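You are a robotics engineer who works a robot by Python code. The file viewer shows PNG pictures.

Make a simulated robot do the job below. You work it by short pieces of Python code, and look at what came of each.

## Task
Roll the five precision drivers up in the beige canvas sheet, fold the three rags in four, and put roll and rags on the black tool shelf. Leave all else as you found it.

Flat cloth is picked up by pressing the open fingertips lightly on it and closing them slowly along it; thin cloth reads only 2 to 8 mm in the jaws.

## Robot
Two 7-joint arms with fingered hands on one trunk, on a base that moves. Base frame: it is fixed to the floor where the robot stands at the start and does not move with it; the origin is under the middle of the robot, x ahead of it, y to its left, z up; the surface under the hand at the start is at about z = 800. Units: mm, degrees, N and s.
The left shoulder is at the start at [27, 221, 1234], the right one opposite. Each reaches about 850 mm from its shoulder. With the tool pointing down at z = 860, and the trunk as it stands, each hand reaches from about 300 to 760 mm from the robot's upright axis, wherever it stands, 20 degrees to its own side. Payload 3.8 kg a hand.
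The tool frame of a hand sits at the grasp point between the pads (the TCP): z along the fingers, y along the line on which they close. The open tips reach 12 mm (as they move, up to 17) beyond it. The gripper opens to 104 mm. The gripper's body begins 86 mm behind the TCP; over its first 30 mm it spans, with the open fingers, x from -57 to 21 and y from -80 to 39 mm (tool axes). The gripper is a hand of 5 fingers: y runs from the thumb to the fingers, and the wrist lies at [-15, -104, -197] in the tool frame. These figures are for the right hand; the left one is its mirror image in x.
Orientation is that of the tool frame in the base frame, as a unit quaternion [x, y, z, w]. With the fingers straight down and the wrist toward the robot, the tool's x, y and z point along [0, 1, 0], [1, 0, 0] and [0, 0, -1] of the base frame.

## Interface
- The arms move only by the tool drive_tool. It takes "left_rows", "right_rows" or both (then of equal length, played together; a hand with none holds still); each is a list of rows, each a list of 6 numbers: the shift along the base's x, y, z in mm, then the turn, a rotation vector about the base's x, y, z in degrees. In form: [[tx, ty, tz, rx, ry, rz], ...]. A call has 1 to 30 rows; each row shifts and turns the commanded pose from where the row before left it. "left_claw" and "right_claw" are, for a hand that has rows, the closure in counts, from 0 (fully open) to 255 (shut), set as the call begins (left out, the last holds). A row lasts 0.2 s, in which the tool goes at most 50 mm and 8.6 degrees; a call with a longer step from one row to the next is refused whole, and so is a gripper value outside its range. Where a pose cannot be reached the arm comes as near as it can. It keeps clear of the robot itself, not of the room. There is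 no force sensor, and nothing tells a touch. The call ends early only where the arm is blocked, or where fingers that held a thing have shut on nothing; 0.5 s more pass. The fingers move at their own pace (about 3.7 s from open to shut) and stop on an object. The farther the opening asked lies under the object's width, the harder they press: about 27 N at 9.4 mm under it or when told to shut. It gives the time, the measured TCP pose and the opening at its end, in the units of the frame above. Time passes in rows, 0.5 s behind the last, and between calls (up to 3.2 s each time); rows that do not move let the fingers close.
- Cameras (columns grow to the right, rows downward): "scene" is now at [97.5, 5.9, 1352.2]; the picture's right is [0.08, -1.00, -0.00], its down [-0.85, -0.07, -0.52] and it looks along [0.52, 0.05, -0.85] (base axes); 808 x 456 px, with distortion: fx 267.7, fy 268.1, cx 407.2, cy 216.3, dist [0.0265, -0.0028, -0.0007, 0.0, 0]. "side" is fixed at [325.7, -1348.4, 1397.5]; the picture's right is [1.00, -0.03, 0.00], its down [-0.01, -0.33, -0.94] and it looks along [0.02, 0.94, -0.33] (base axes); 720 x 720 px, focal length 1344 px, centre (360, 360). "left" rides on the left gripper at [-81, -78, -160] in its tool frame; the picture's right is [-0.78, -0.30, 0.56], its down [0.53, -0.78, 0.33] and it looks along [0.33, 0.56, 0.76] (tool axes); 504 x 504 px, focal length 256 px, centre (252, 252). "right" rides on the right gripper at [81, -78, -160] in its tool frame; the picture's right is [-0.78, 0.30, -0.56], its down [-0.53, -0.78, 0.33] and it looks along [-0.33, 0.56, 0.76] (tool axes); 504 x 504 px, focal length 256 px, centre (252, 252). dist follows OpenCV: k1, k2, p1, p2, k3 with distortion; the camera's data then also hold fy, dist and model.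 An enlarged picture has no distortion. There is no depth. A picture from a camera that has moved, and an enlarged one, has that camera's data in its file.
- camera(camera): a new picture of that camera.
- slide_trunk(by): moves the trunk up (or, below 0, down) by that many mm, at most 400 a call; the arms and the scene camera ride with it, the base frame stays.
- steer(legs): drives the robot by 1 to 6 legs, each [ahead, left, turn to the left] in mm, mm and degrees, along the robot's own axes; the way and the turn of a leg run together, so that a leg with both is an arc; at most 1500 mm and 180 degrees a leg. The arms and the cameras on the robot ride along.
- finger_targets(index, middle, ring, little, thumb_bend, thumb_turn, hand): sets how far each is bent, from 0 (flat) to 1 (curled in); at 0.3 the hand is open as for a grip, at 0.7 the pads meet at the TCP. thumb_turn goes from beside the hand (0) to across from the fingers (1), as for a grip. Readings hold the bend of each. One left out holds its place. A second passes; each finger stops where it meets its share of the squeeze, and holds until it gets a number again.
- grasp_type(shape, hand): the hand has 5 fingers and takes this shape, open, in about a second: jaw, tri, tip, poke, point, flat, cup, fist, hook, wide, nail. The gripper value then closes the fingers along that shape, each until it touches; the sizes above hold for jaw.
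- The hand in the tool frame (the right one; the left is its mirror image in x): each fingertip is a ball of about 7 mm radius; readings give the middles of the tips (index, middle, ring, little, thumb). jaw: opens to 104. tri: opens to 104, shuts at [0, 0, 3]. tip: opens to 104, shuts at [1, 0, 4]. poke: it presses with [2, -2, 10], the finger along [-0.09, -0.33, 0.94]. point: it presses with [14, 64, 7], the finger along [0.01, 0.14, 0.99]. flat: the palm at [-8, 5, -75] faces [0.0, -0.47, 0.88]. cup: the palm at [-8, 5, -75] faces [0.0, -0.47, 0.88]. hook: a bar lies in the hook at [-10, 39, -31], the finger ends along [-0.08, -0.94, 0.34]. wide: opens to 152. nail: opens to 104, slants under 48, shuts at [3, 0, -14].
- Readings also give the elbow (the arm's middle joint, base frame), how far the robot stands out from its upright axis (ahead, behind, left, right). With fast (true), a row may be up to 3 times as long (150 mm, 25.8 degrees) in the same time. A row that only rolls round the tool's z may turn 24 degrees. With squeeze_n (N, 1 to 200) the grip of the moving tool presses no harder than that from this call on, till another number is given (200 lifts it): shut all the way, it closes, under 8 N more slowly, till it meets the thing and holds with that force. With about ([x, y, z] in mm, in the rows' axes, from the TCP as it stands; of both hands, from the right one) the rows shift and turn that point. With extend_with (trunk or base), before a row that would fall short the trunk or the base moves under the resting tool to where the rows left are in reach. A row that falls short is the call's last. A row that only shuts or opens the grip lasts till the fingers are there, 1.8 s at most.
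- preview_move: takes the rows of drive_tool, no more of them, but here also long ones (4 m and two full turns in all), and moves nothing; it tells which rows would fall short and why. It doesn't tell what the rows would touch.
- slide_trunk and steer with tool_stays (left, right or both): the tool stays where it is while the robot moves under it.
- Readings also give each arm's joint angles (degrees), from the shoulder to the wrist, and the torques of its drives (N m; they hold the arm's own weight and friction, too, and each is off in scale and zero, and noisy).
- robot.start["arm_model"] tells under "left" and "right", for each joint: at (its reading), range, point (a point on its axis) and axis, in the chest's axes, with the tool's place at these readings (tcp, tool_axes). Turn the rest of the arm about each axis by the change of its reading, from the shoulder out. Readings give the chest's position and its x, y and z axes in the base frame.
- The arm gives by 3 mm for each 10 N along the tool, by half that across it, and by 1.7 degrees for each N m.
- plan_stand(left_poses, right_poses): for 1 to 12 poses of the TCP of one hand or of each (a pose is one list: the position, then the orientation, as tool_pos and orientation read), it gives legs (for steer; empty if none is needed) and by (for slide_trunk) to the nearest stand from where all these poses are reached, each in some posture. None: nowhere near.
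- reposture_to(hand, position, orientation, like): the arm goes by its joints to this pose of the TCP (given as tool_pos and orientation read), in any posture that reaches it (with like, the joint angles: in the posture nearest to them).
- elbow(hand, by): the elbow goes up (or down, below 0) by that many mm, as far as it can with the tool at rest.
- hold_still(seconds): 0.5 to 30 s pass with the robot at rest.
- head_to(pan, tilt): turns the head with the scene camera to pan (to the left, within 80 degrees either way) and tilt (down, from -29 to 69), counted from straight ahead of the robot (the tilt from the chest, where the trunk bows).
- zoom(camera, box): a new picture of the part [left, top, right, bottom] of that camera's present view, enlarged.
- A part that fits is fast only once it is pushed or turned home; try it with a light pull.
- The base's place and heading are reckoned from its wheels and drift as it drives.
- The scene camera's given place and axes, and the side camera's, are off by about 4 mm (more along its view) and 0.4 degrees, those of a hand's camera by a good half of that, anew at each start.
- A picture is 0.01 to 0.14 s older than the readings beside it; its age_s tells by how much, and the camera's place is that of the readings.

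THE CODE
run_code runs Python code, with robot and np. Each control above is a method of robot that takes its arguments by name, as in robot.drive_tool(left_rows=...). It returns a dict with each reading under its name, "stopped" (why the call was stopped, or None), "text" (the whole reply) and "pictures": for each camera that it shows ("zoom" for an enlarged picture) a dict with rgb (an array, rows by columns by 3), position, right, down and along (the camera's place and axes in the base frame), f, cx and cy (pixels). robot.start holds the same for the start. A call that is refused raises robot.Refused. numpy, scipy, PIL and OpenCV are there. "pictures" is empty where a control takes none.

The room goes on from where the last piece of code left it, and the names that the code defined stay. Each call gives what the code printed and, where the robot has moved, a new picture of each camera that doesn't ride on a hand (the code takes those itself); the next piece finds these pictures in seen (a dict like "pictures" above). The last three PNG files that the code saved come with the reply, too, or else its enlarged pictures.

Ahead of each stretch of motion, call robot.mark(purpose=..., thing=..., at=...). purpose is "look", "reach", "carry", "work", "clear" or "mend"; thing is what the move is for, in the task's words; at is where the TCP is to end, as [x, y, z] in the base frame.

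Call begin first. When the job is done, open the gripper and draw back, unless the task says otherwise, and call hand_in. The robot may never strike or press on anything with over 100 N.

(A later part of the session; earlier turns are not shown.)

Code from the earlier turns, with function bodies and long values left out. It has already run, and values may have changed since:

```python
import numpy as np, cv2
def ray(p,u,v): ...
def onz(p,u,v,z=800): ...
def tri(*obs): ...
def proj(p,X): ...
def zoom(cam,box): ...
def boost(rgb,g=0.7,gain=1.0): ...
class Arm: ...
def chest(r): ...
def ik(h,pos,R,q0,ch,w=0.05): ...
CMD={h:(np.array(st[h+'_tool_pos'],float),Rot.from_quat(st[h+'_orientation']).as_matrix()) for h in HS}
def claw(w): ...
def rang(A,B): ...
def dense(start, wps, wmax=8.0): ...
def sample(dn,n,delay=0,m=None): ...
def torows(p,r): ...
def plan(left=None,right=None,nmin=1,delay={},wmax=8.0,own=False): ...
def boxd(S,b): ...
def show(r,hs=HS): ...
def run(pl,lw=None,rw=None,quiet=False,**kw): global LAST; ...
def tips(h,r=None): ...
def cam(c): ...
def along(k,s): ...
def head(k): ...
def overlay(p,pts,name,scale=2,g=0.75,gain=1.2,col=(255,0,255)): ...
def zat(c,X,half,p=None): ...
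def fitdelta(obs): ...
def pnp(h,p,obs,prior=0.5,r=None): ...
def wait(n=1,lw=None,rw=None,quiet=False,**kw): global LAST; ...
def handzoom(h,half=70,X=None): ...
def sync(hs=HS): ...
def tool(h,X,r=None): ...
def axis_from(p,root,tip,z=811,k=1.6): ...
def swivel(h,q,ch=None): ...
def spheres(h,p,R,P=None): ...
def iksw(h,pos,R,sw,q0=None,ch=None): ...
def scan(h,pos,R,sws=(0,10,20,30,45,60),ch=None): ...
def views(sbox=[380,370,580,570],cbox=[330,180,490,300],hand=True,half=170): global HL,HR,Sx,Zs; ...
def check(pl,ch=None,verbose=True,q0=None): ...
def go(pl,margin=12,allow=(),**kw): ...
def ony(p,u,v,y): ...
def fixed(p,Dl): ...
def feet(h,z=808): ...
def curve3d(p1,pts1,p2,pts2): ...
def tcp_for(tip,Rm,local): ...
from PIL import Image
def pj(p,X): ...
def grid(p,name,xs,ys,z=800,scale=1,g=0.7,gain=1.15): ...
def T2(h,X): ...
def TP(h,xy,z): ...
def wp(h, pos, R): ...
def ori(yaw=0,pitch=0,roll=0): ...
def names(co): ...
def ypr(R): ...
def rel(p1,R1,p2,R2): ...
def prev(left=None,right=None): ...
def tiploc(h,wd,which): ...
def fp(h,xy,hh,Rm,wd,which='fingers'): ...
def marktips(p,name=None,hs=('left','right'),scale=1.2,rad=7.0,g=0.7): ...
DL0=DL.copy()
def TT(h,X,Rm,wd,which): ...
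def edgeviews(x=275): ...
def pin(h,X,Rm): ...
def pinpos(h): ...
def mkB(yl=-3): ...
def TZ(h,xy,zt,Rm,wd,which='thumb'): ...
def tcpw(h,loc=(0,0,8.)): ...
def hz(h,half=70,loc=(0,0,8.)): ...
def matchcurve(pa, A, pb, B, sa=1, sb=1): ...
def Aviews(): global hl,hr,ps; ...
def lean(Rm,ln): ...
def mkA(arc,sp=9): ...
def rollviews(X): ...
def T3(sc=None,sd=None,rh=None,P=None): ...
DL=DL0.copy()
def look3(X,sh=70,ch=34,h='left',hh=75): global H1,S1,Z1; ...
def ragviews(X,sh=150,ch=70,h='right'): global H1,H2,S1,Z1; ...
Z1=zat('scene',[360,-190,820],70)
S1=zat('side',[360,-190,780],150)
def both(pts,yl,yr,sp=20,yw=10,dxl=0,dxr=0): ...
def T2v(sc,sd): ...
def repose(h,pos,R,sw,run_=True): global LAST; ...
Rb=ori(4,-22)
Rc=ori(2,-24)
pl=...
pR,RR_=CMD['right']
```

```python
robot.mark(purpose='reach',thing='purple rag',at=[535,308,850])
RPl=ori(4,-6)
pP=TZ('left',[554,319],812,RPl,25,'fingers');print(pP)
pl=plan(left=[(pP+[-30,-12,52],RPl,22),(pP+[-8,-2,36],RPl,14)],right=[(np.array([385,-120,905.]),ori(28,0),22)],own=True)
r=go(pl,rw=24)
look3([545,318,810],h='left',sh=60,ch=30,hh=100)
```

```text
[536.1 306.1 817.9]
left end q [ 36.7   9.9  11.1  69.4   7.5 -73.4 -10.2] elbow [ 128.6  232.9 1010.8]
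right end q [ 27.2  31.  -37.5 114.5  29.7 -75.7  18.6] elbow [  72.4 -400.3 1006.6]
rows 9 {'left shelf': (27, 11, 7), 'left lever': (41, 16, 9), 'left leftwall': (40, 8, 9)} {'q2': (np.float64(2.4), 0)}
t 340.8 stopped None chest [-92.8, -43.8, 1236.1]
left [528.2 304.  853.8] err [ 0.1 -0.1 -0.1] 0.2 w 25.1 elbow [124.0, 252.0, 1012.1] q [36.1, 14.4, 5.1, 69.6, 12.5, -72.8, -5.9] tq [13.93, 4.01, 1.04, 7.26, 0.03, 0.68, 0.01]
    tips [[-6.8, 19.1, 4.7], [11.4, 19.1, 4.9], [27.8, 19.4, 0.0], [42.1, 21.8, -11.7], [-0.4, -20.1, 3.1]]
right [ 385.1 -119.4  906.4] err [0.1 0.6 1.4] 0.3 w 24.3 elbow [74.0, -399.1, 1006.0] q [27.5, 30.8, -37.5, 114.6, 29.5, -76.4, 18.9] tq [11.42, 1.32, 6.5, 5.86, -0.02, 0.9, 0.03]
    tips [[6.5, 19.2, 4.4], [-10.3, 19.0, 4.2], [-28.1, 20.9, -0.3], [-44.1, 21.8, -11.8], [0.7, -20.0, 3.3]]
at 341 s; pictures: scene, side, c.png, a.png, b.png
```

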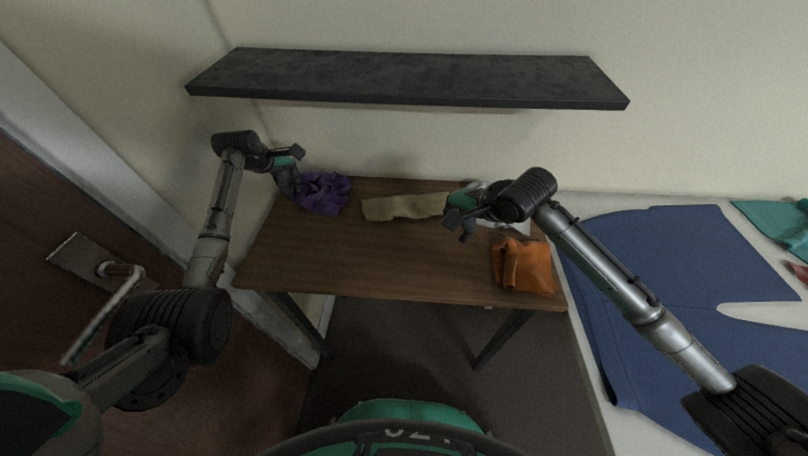

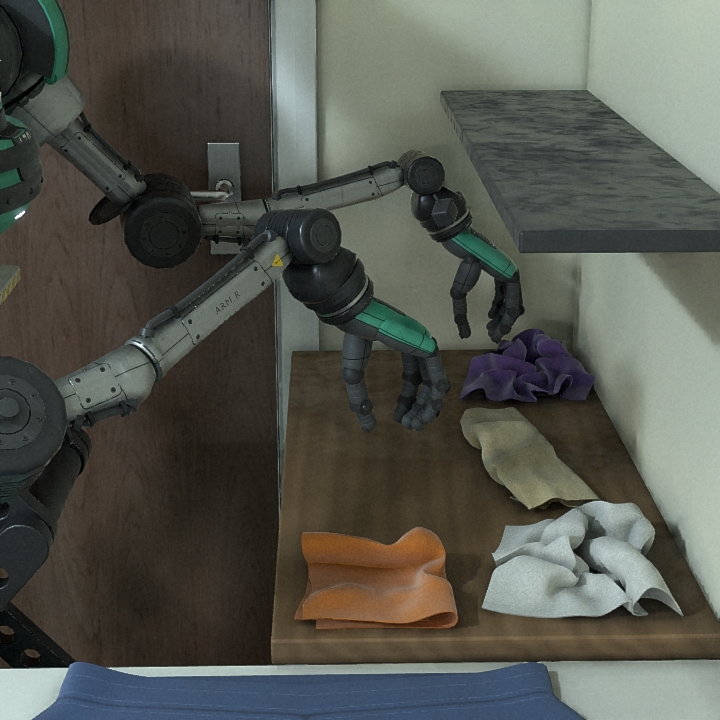

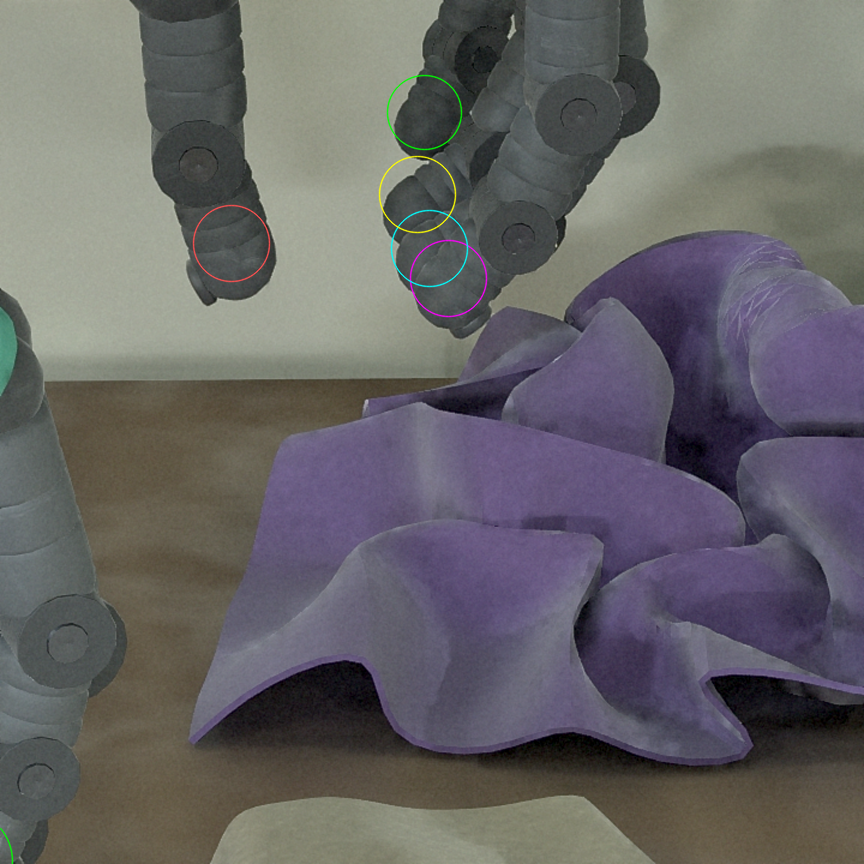

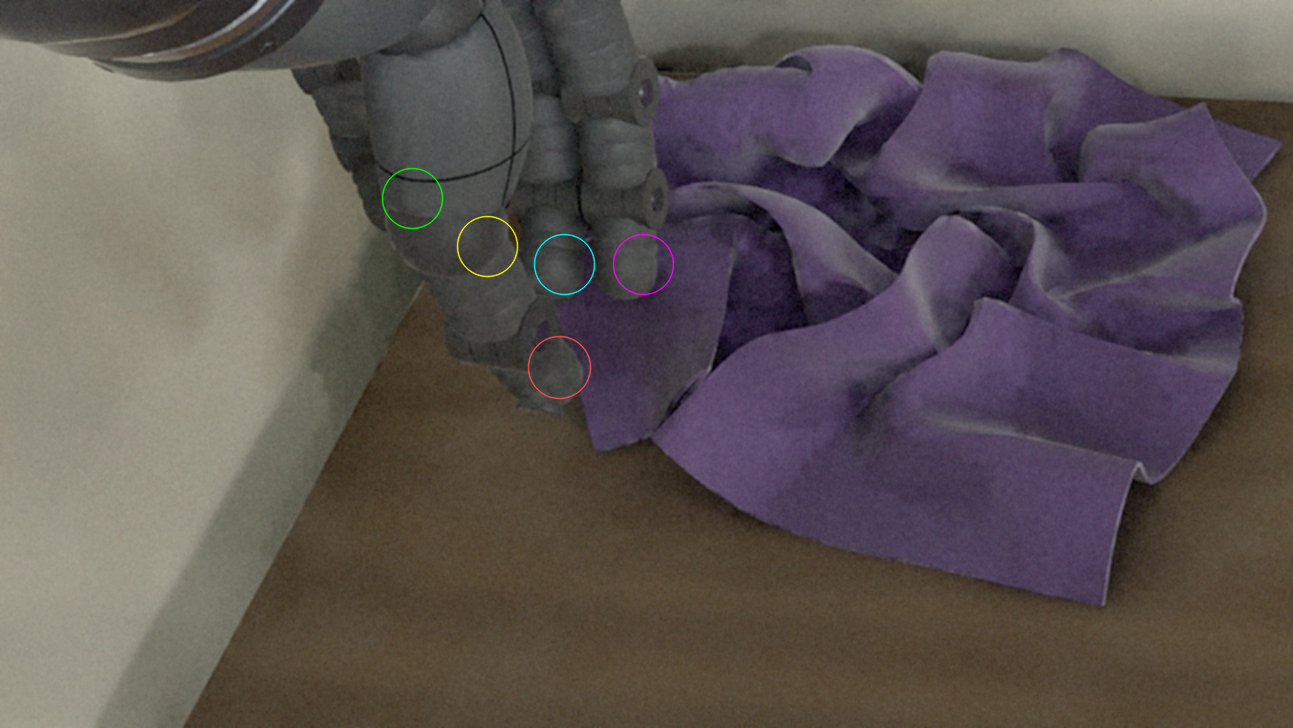

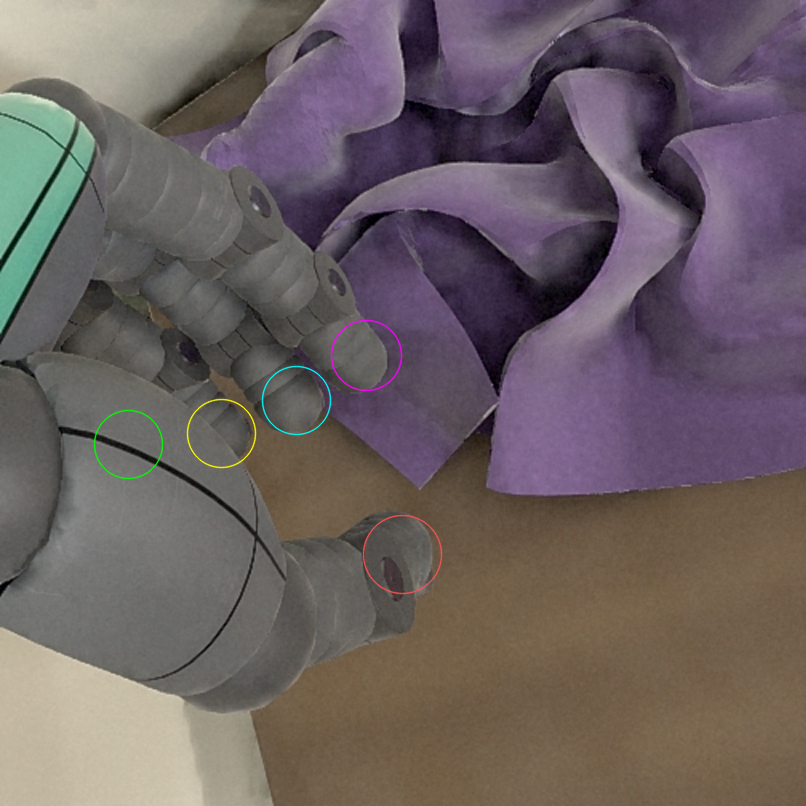

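```python
def T3v(sc=None,sd=None,hd=None):
    a=[]
    if sc: a.append((Z1,sc[0]/1.6,sc[1]/1.6))
    if sd: a.append((S1,sd[0]/1.2,sd[1]/1.2))
    if hd: a.append((H1,hd[0]/1.6,hd[1]/1.6))
    return tri(*a)
print('thumb',T3v((553,375),(234,260)),(tips('left')+DL)[4]);print('index',T3v((628,270),(450,293)),(tips('left')+DL)[0])
DL=DL0+[0,3,-3];H1=fixed(zat('left',np.array([545,318,810])-DL0,100),DL)
print('P2',T3v((594,450),None,(421,488)),T3v((594,450),(364,412)))
print('ridge near',T3v((712,370),None,(498,405)),T3v((712,370),(366,401)))
print('ridge far',T3v((738,218),None,(400,212)))
print('pleat tip',T3v((651,437),(285,440),(486,488)))
print('left edge',onz(Z1,562/1.6,310/1.6,803),onz(H1,330/1.6,415/1.6,803))
```

```text
thumb (array([507.5, 314.3, 844.9]), [0.1, 0.1]) [506.5 311.1 848.8]
index (array([547. , 312.8, 838.9]), [0.4, 0.4]) [545.6 307.6 843.1]
P2 (array([528.3, 328.2, 797.2]), [0.0, 0.0]) (array([529.1, 326.5, 806. ]), [6.6, 6.6])
ridge near (array([529.7, 292.8, 825.4]), [1.4, 1.4]) (array([529.5, 291.1, 825.7]), [0.2, 0.2])
ridge far (array([572.9, 296.2, 833.2]), [0.8, 0.8])
pleat tip (array([517.8, 306.2, 813.6]), [1.0, 1.3, 0.9])
left edge [568.3 348.5 803. ] [552.2 341.8 803. ]
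at 341 s; pictures: 963_zoom.png
```

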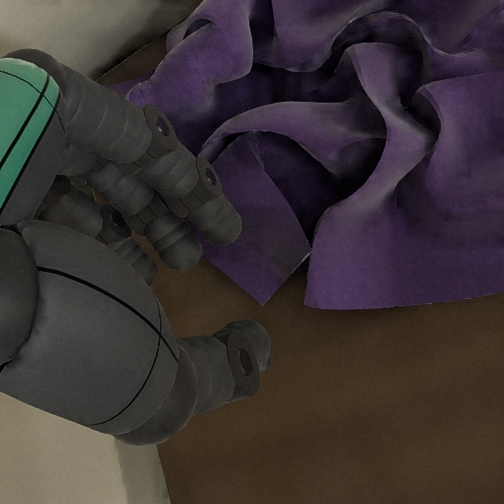

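```python
robot.mark(purpose='work',thing='purple rag',at=[400,290,818])
pP=TZ('left',[558,320],811.8,RPl,25,'fingers')
r=go(plan(left=[(pP+[0,1,10],RPl,9),(pP,RPl,4)]),allow=('left table',))
R2=ori(-2,-6);p2=TZ('left',[430,305],811.5,R2,25,'fingers')
r=go(plan(left=[(p2,R2,14)]),allow=('left table',))
ragviews([480,250,810],sh=110,ch=55)
```

```text
left end q [ 38.2  13.7   4.5  60.1  12.4 -65.4  -7.2] elbow [ 133.2  248.4 1018.3]
rows 7 {'left shelf': (32, 11, 1), 'left leftwall': (39, 8, 4), 'left lever': (22, 16, 1)} {'q2': (np.float64(13.7), 7)}
t 342.6 stopped None chest [-93.2, -43.8, 1236.2]
left [540.7 304.  819.7] err [ 0.6 -0.1  2. ] 0.3 w 24.9 elbow [132.9, 248.0, 1018.8] q [38.3, 13.7, 4.3, 60.3, 12.2, -65.4, -7.0] tq [11.96, 4.01, 0.69, 5.6, 0.21, 0.17, -0.11]
    tips [[-6.8, 19.1, 4.7], [11.4, 19.1, 4.9], [27.8, 19.4, 0.0], [42.1, 21.8, -11.7], [-0.4, -20.1, 3.1]]
left end q [ 10.5  14.9  10.   97.1  19.2 -75.9  -9.9] elbow [ 10.6 257.2 958.9]
rows 11 {'left leftwall': (41, 8, 1), 'left lever': (23, 16, 5)} {'q2': (np.float64(13.7), 0)}
t 345.1 stopped None chest [-93.1, -43.8, 1236.1]
left [412.7 290.8 818.4] err [ 0.9 -0.4  1. ] 0.3 w 26.2 elbow [11.1, 258.9, 958.9] q [10.5, 15.3, 9.7, 97.2, 19.5, -75.8, -9.6] tq [8.66, 5.43, 1.55, 5.97, 0.13, 0.19, -0.02]
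    tips [[-7.6, 19.0, 2.7], [11.4, 19.1, 4.9], [27.8, 19.4, 0.0], [42.1, 21.8, -11.7], [-0.4, -20.1, 3.1]]
at 345 s; pictures: scene, side, c.png, a.png, b.png
```

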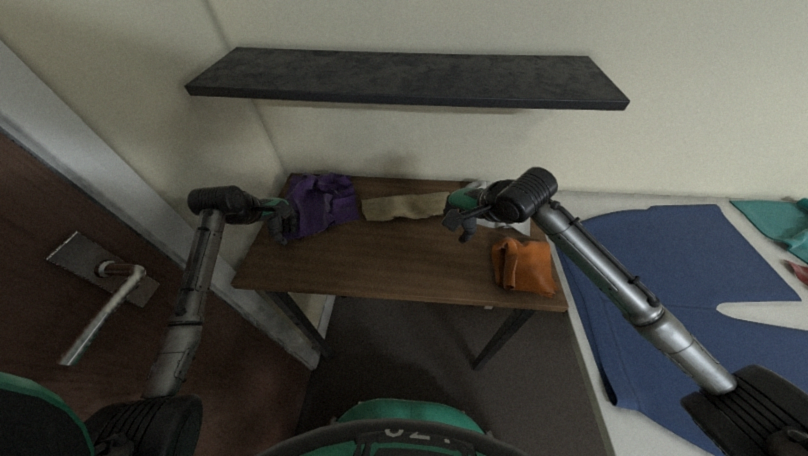

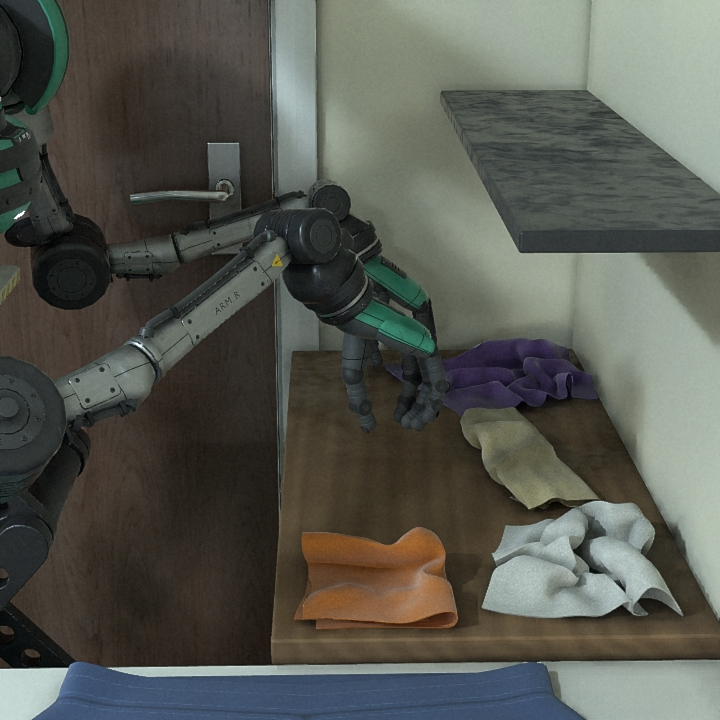

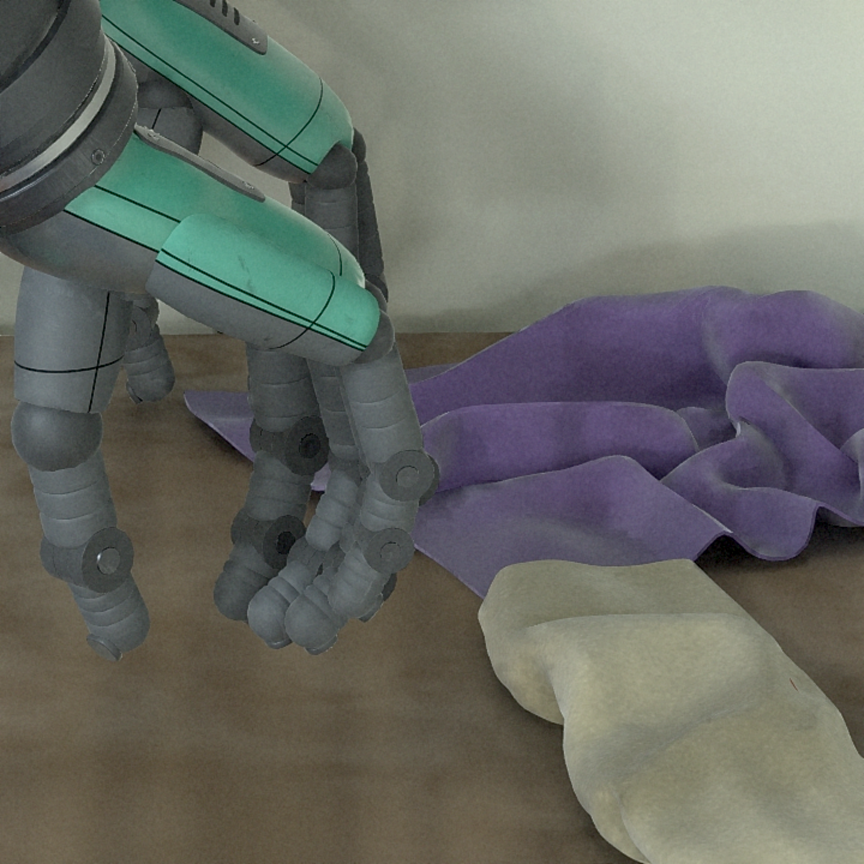

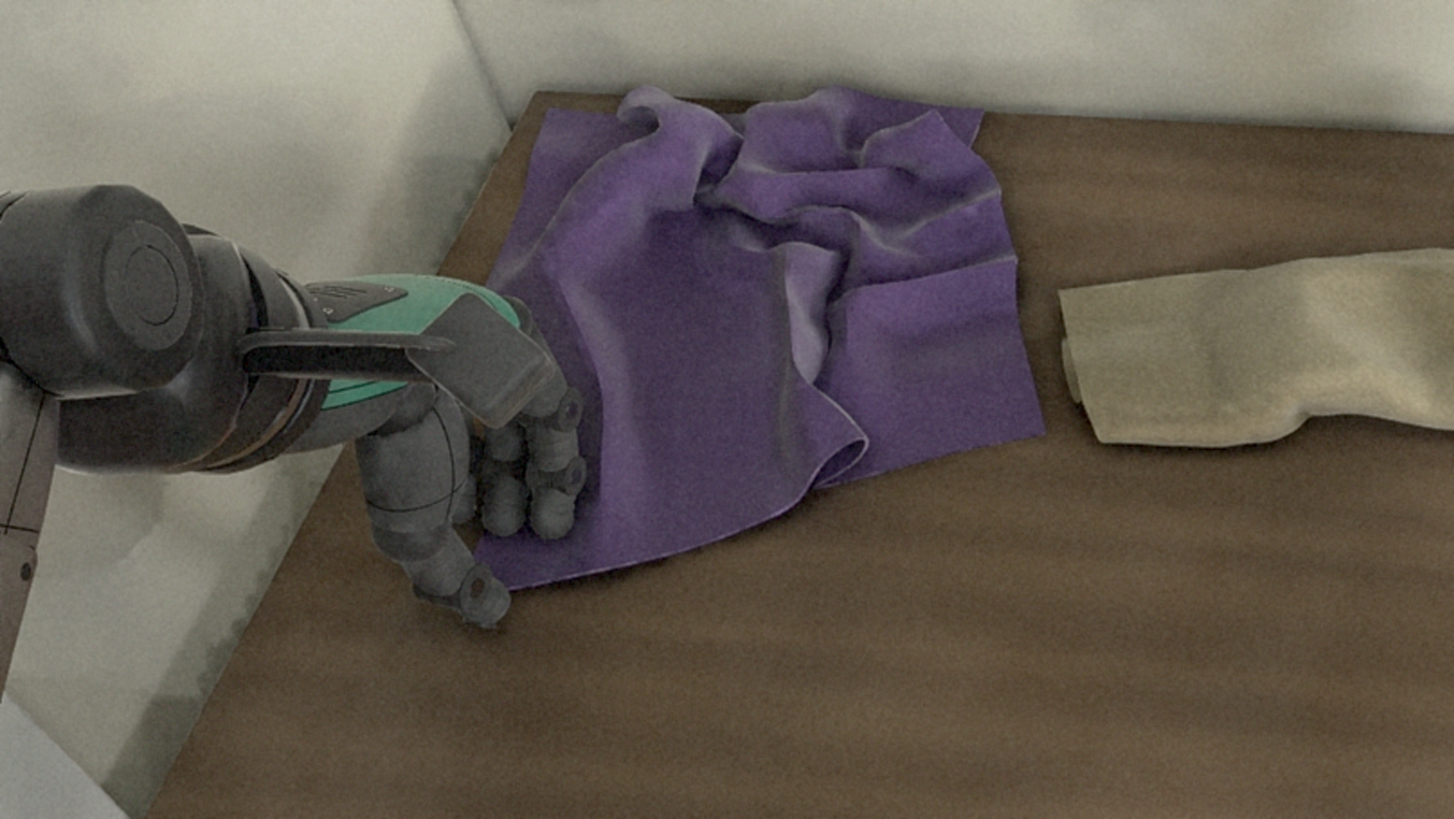

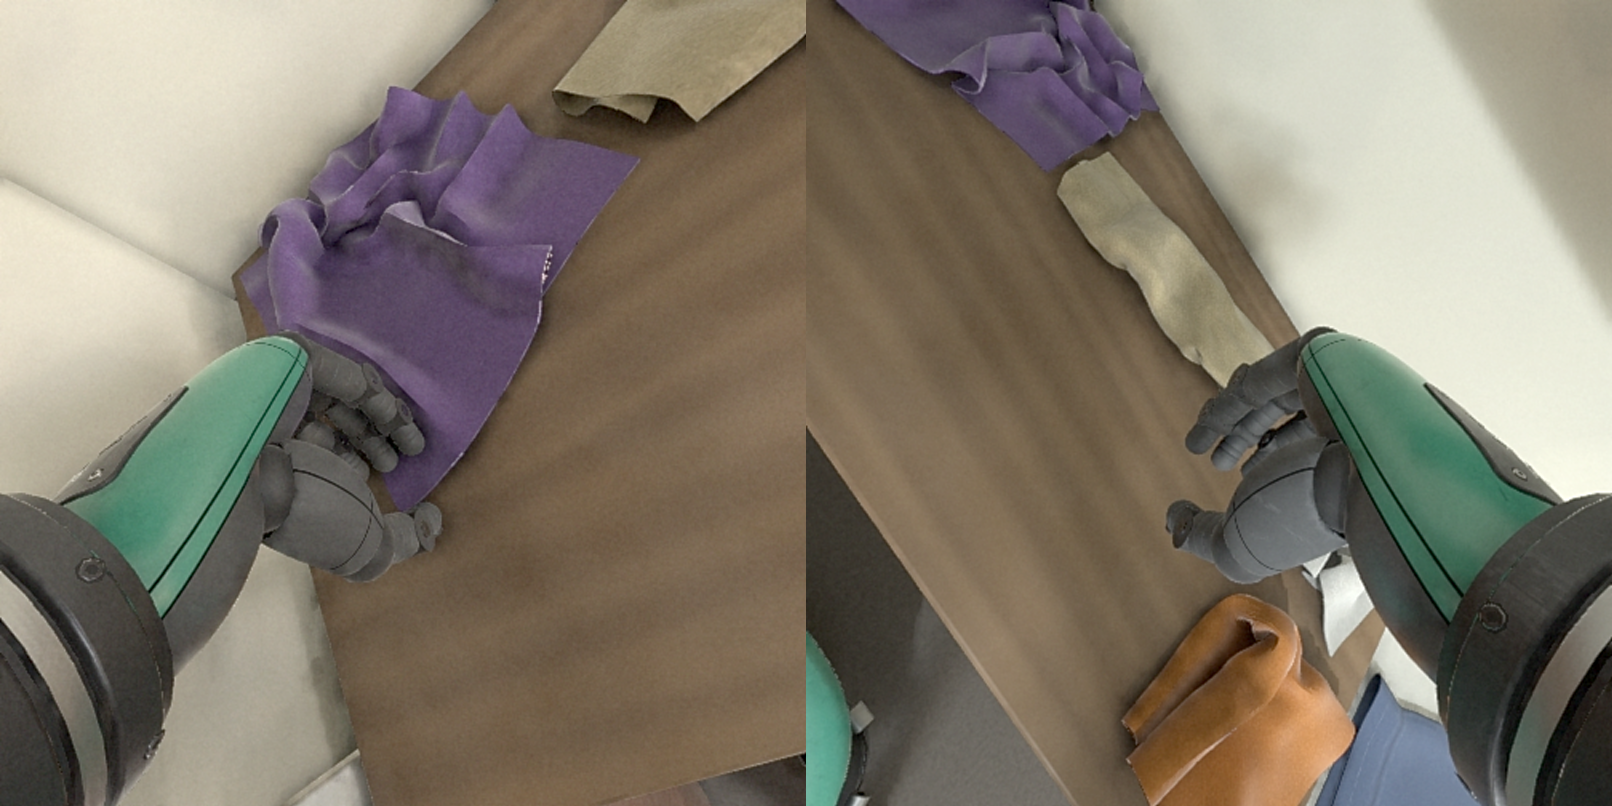

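```python
Ra=ori(-6,-6);Rb=ori(-8,12);Rc=ori(-10,29)
pl=plan(left=[(TZ('left',[345,268],811.3,Ra,25,'fingers'),Ra,16),(TZ('left',[304,250],811.5,Ra,25,'fingers'),Ra,14),(TZ('left',[293,248],812.0,Rb,25,'fingers'),Rb,6),(TZ('left',[285,248],812.5,Rc,25,'fingers'),Rc,6)])
res=check(pl)
print(robot.preview_move(**{h+'_rows':torows(*pl[h]) for h in pl})['text'])
```

```text
left end q [-43.1  21.5  10.6 122.3  52.3 -13.  -31.5] elbow [-228.6  289.4 1027.2]
rows 15 {'left lever': (31, 19, 1), 'left leftwall': (40, 16, 15)} {'q2': (np.float64(7.8), 12)}
every row is in reach
left fingertips at the last pose, as now bent (base frame): [[284.0, 227.0, 813.0], [287.0, 245.0, 812.0], [289.0, 262.0, 816.0], [288.0, 276.0, 828.0], [252.0, 240.0, 794.0]]
at 345 s; pictures: scene, side
```

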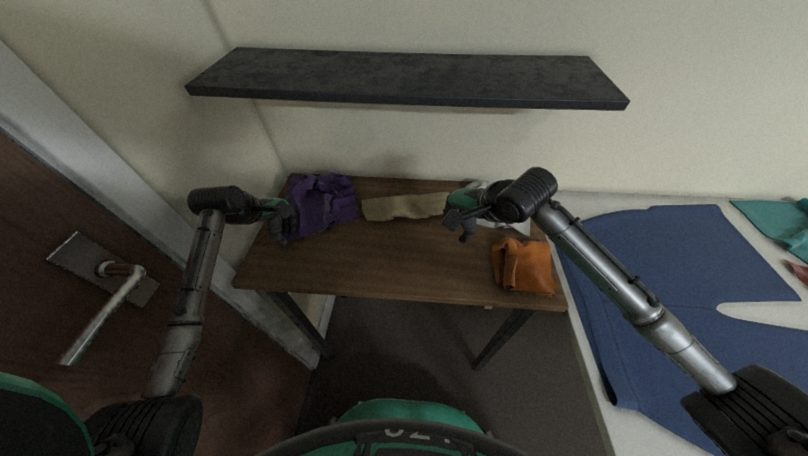

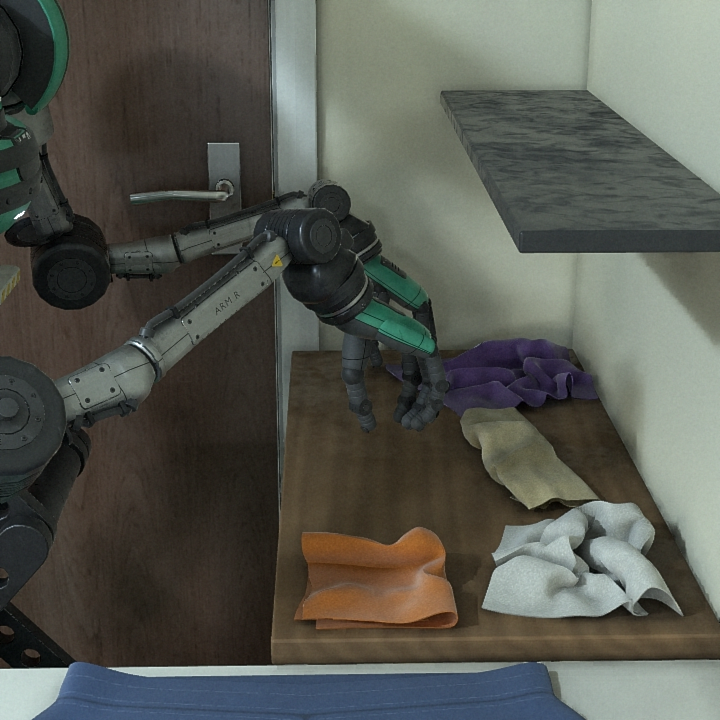

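```python
robot.mark(purpose='work',thing='purple rag',at=[270,238,805])
r=go(plan(left=[(TZ('left',[345,268],811.3,Ra,25,'fingers'),Ra,16),(TZ('left',[304,250],811.5,Ra,25,'fingers'),Ra,14)]),allow=('left table',))
pl=plan(left=[(TZ('left',[293,248],812.0,Rb,25,'fingers'),Rb,6),(TZ('left',[285,248],812.5,Rc,25,'fingers'),Rc,6)])
r=go(pl,margin=25,allow=('left table',))
look3([275,250,803],h='left',sh=50,ch=60,hh=75)
```

```text
left end q [-15.1  10.7  11.1 124.5  19.  -76.8  -8.8] elbow [-116.2  237.4  953.7]
rows 10 {'left lever': (31, 19, 1)} {'q2': (np.float64(10.7), 10)}
t 347.7 stopped None chest [-93.1, -43.8, 1236.6]
left [286.6 237.7 818.8] err [0.8 0.1 1.4] 0.3 w 25.2 elbow [-118.1, 253.0, 957.9] q [-15.7, 14.0, 9.9, 124.6, 20.0, -75.7, -5.7] tq [2.28, 3.28, 1.16, 5.73, 0.18, 0.0, -0.02]
    tips [[-6.3, 19.2, 4.5], [11.4, 19.1, 4.9], [27.8, 19.4, 0.0], [42.1, 21.8, -11.7], [-0.4, -20.1, 3.1]]
left end q [-43.5  23.7   9.7 122.2  47.7 -11.3 -25.4] elbow [-226.8  299.5 1031.9]
rows 6 {'left lever': (34, 11, 3), 'left leftwall': (30, 16, 6)} {'q2': (np.float64(11.1), 3)}
t 349.4 stopped None chest [-93.0, -43.9, 1236.6]
left [267.  237.1 807.2] err [0.1 0.2 1.1] 0.4 w 25.1 elbow [-228.0, 292.8, 1029.0] q [-43.3, 22.4, 10.3, 122.5, 48.7, -12.5, -27.4] tq [-2.27, 3.82, 2.97, 5.28, 0.13, 0.49, -0.02]
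    tips [[-5.7, 18.5, 4.1], [10.8, 21.0, 3.6], [27.8, 19.4, 0.0], [42.1, 21.8, -11.7], [-0.4, -20.1, 3.1]]
at 350 s; pictures: scene, side, c.png, a.png, b.png
```

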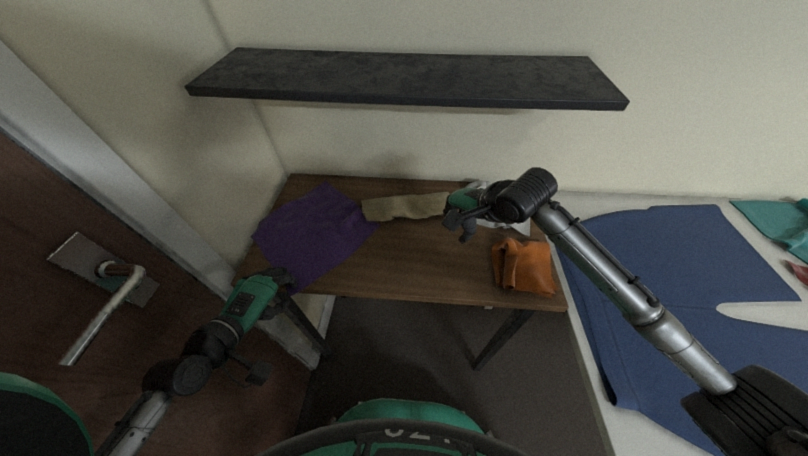

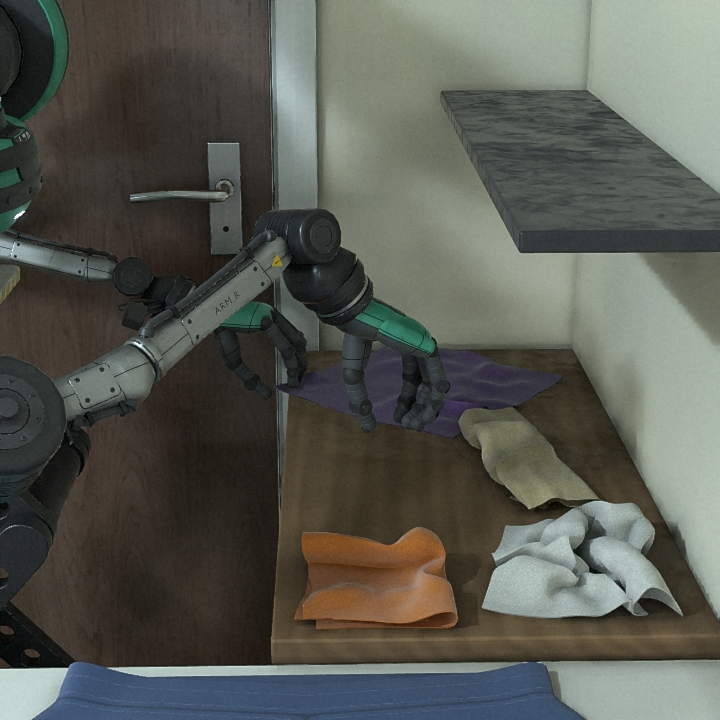

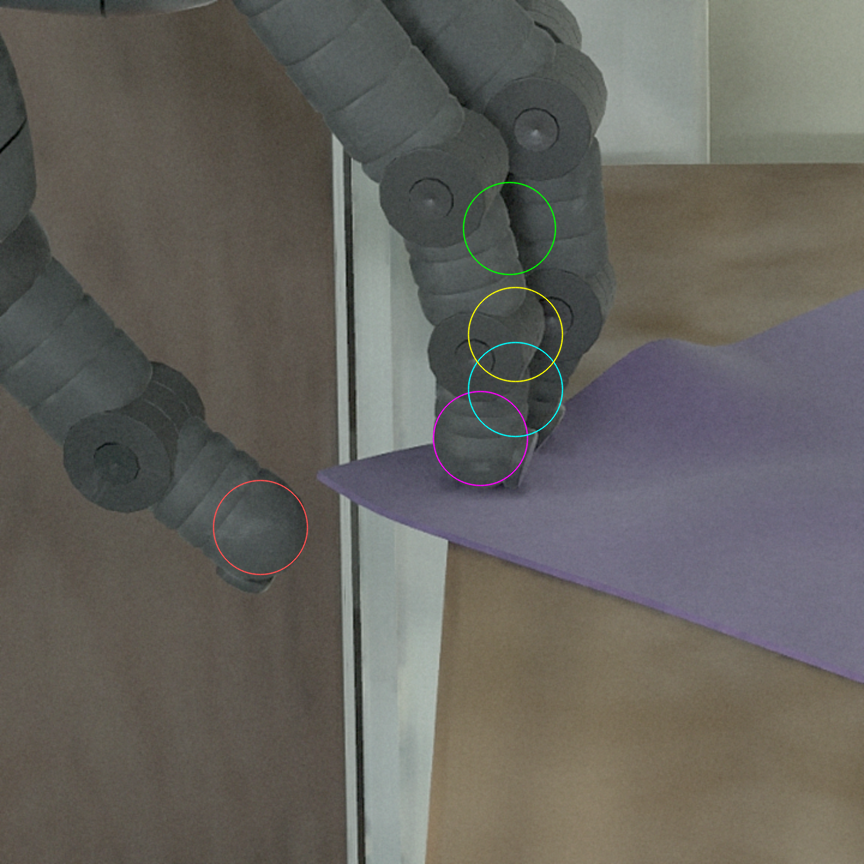

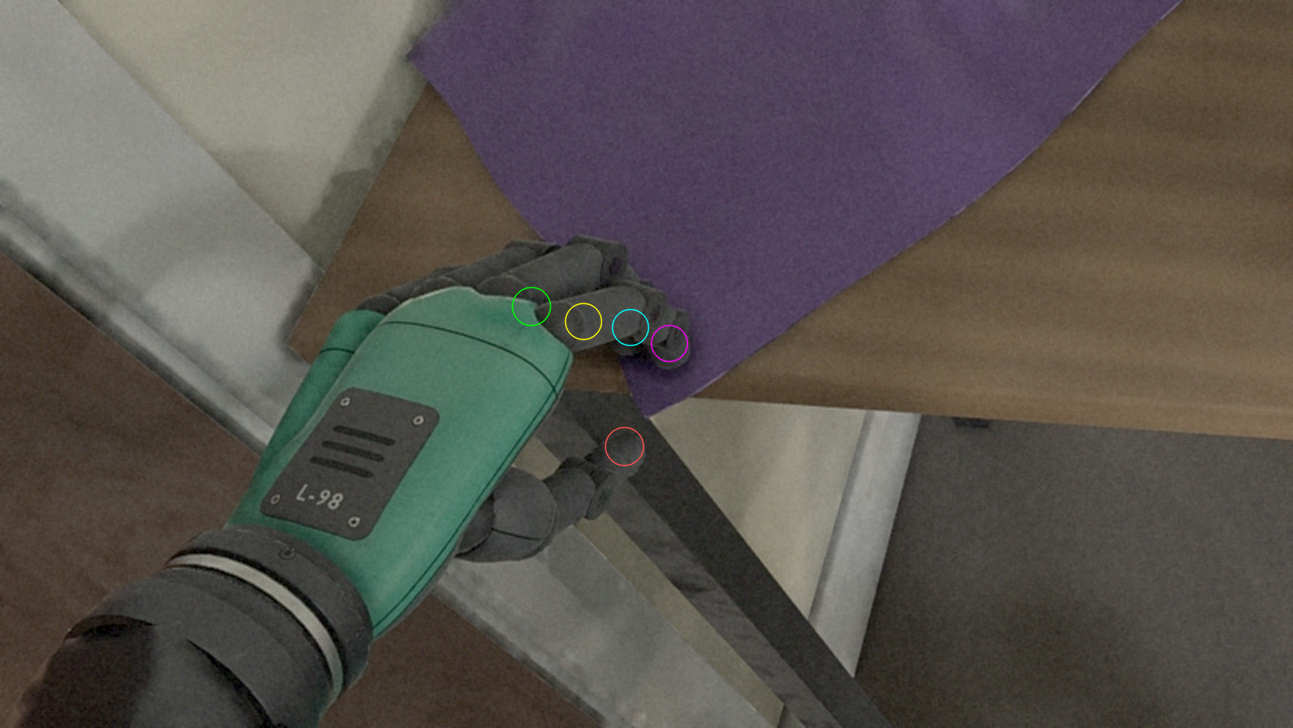

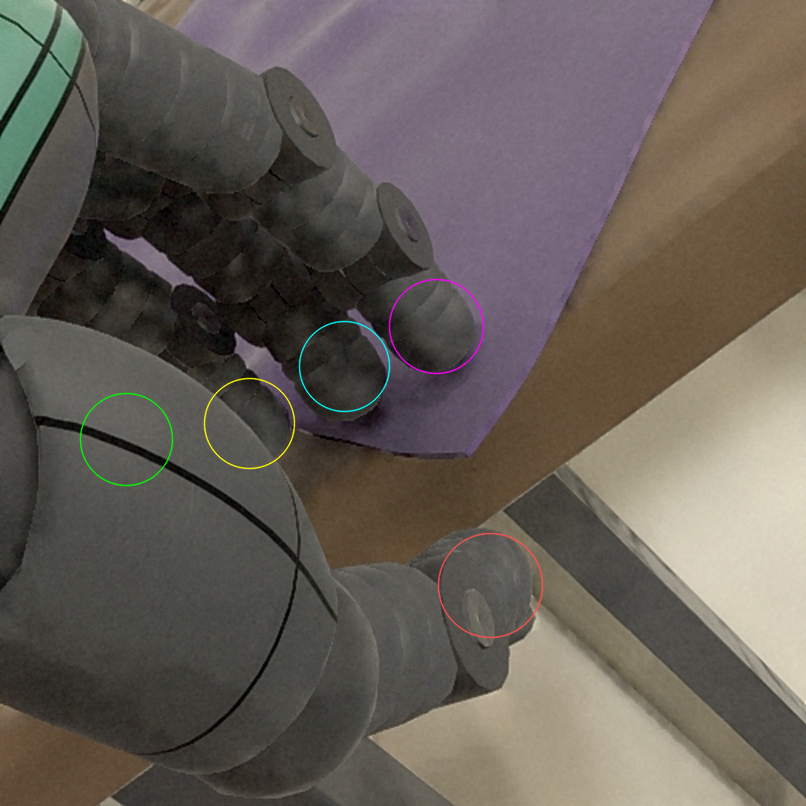

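```python
pc=TZ('left',[282,248],814.5,Rc,0,'fingers')
r=go(plan(left=[(pc,None,2.6)]),lw=0,squeeze_n=15,allow=('left table',))
r=go(plan(left=[(pc+[-4,-6,20],ori(-12,26),7)]),allow=('left table',))
Sa=zat('side',pinpos('left'),45);Ha=hz('left',55)
Image.fromarray(np.hstack([marktips(Sa,hs=(),scale=1.12),marktips(Ha,hs=(),scale=1.6)])).save('c.png')
Z1=zat('scene',[440,220,800],68);grid(Z1,'a.png',range(280,641,40),range(40,401,40),z=800,scale=1.8,g=0.55)
```

```text
left end q [-41.9  21.4  10.7 123.2  47.8 -14.7 -26.8] elbow [-224.2  289.  1024. ]
rows 6 {'left leftwall': (33, 16, 1)} {'q2': (np.float64(21.4), 6)}
t 351.2 stopped None chest [-93.7, -44.4, 1236.4]
left [274.6 235.2 815.5] err [-0.1  0.2  1.4] 0.4 w 0.0 elbow [-225.0, 286.0, 1022.9] q [-41.7, 20.7, 11.0, 123.5, 47.0, -15.4, -26.7] tq [-1.73, 3.99, 2.26, 4.49, 0.04, 0.3, -0.09]
    tips [[-6.1, 4.0, 4.2], [11.7, 4.3, 5.0], [28.7, -0.4, 1.7], [42.4, 2.1, -13.1], [0.1, -8.9, 3.8]]
left end q [-42.   20.2  13.3 128.2  45.2 -23.4 -24.2] elbow [-226.9  284.  1023.1]
rows 5 {'left leftwall': (41, 16, 1), 'left lever': (31, 11, 5)} {'q2': (np.float64(20.2), 5)}
t 352.8 stopped None chest [-93.3, -44.0, 1236.4]
left [270.7 228.9 833.9] err [-0.  -0.1 -0.2] 0.2 w 0.0 elbow [-227.1, 283.0, 1023.1] q [-42.1, 19.8, 13.3, 128.4, 44.7, -23.6, -24.2] tq [-0.11, 3.25, 2.95, 6.94, 0.18, 0.86, 0.03]
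    tips [[-3.6, 3.6, 4.3], [11.7, 1.8, 3.5], [28.7, -0.4, 1.7], [42.4, 2.1, -13.1], [1.5, -6.3, 2.8]]
at 353 s; pictures: scene, side, c.png, a.png
```

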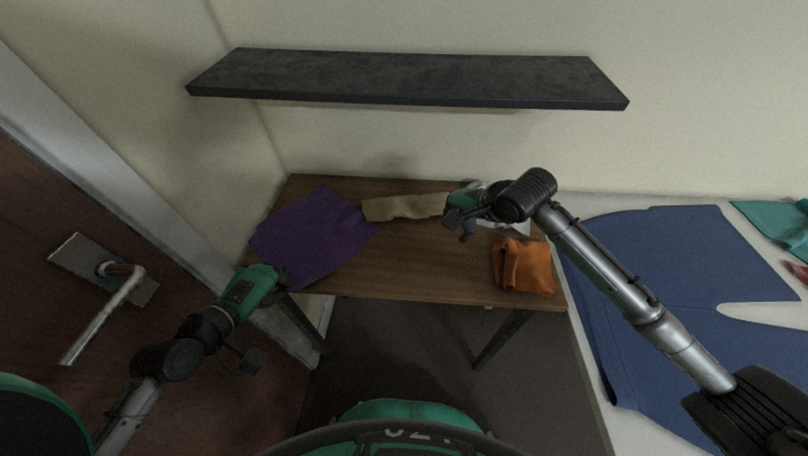

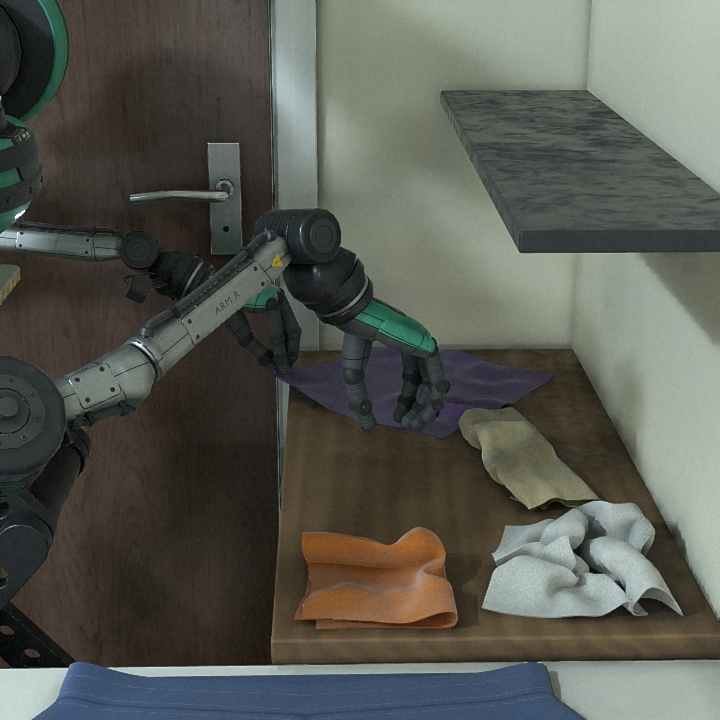

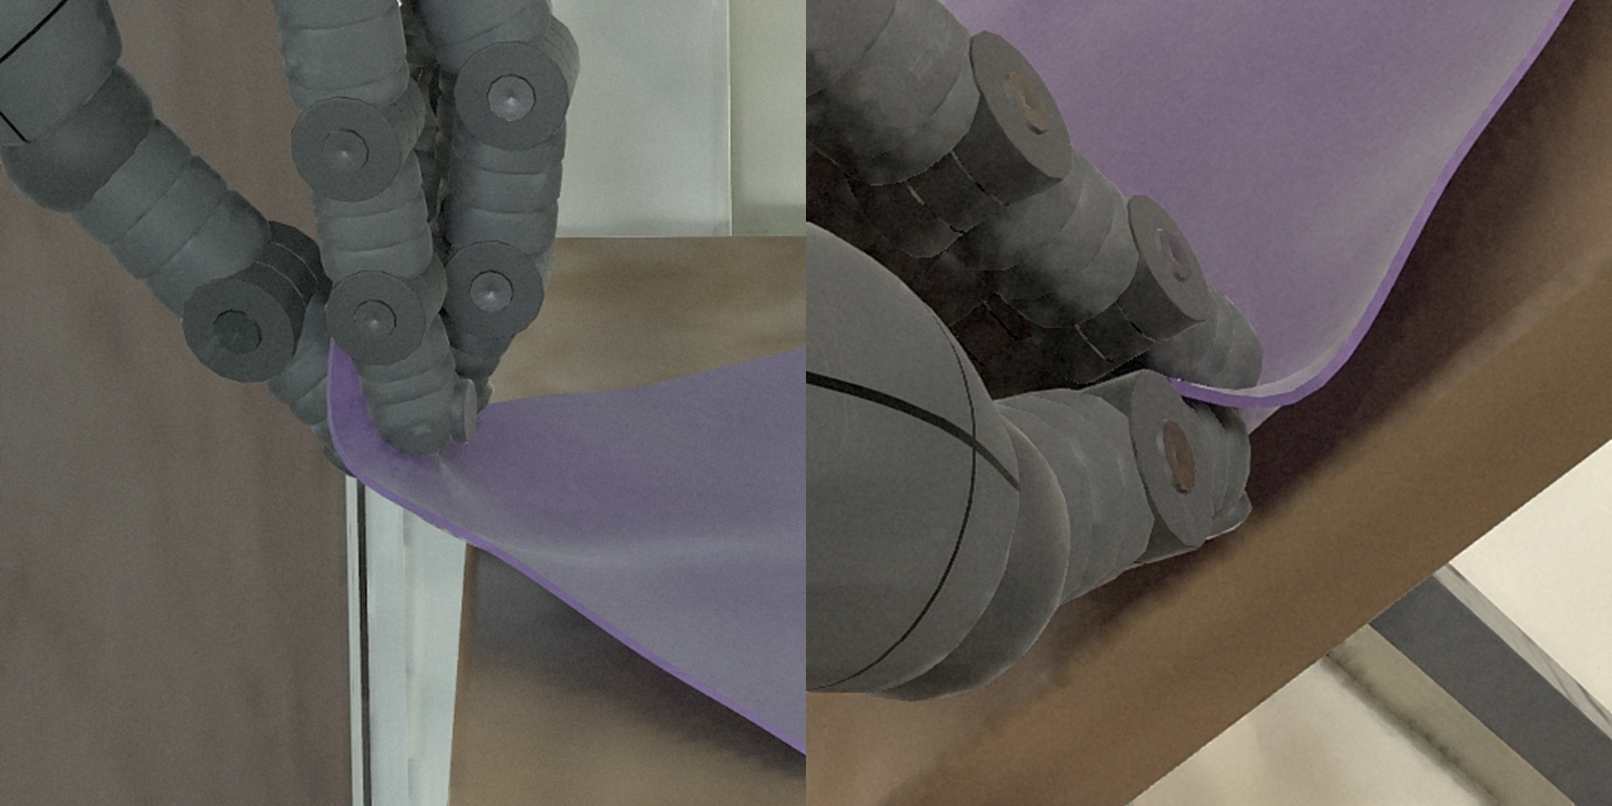

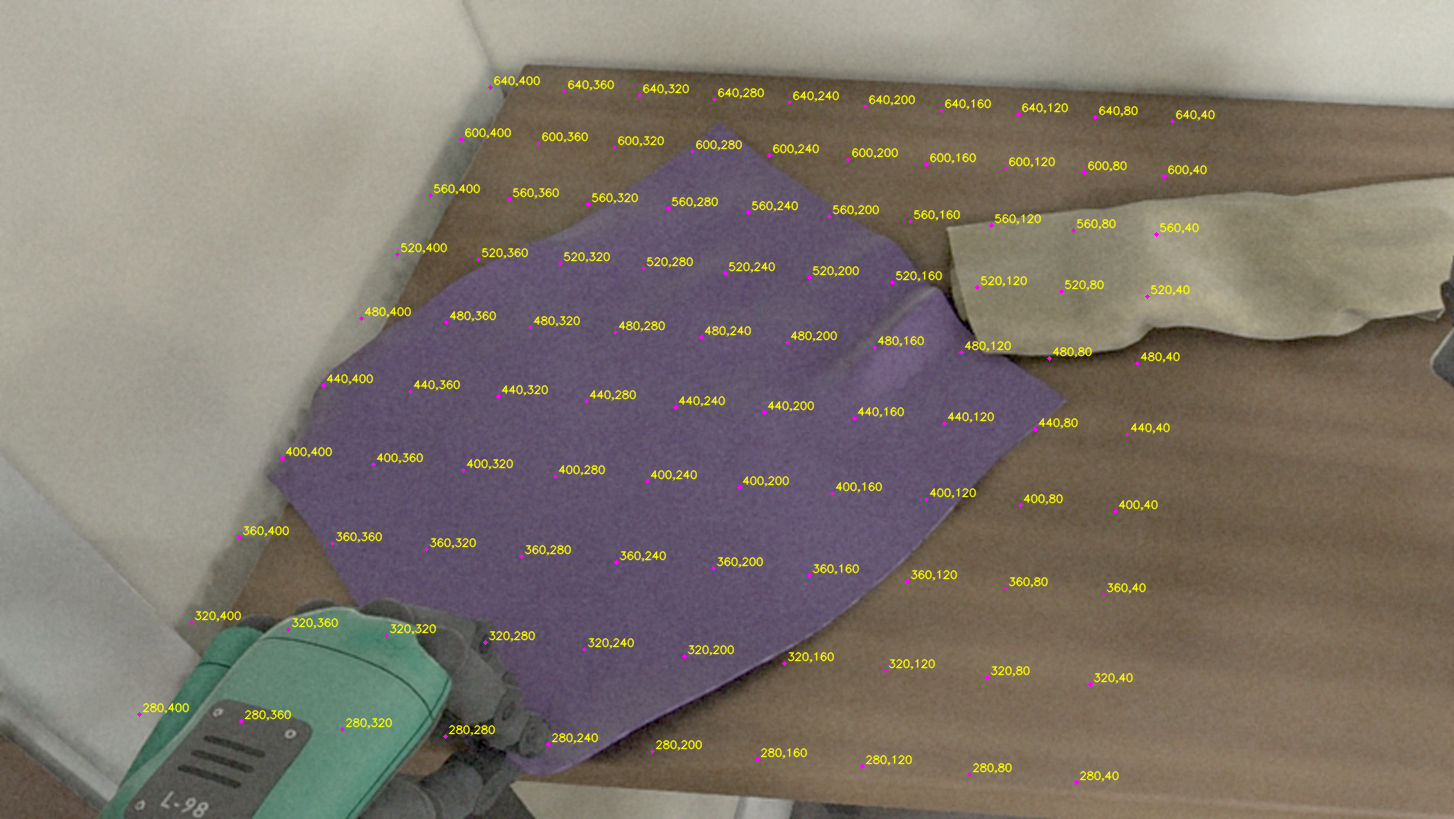

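```python
robot.mark(purpose='reach',thing='purple rag',at=[412,72,850])
Rl=ori(-14,18);RPr=ori(58,-6)
pr=TZ('right',[424,88],811.5,RPr,24,'fingers')
pl=plan(left=[(pin('left',[246,222,840],Rl),Rl,7)],right=[(pr+[0,-30,55],RPr,26),(pr+[0,-3,32],RPr,14)],own=True)
r=go(pl)
look3([430,70,805],h='right',sh=70,ch=40,hh=110)
```

```text
left end q [-42.7  16.5  14.4 136.8  36.8 -38.8 -18.4] elbow [-233.7  267.2 1021. ]
right end q [ 46.    1.6 -53.   72.5  38.7 -68.1  -9.1] elbow [ 157.4 -250.  1031.1]
rows 11 {'left lever': (30, 11, 1)} {'q2': (np.float64(16.5), 11)}
t 355.6 stopped None chest [-93.2, -44.0, 1236.4]
left [248.1 209.8 850.9] err [ 0.9 -0.3 -0.2] 0.1 w 0.0 elbow [-233.1, 267.1, 1021.1] q [-42.6, 16.5, 14.3, 136.7, 36.7, -38.7, -18.5] tq [-0.87, 3.42, 2.27, 6.95, 0.27, 0.89, -0.04]
    tips [[-3.6, 3.6, 4.3], [10.6, 2.0, 4.5], [28.7, -0.4, 1.7], [42.4, 2.1, -13.1], [1.5, -6.3, 2.8]]
right [414.7  67.8 851.1] err [0.4 0.7 1.8] 0.4 w 24.4 elbow [158.9, -249.0, 1031.9] q [46.3, 1.4, -53.0, 72.3, 38.8, -68.4, -8.7] tq [14.66, -4.1, 5.72, 6.63, 0.17, 0.85, 0.08]
    tips [[6.5, 19.2, 4.4], [-10.3, 19.0, 4.2], [-28.1, 20.9, -0.3], [-44.1, 21.8, -11.8], [0.7, -20.0, 3.3]]
at 356 s; pictures: scene, side, c.png, a.png, b.png
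```

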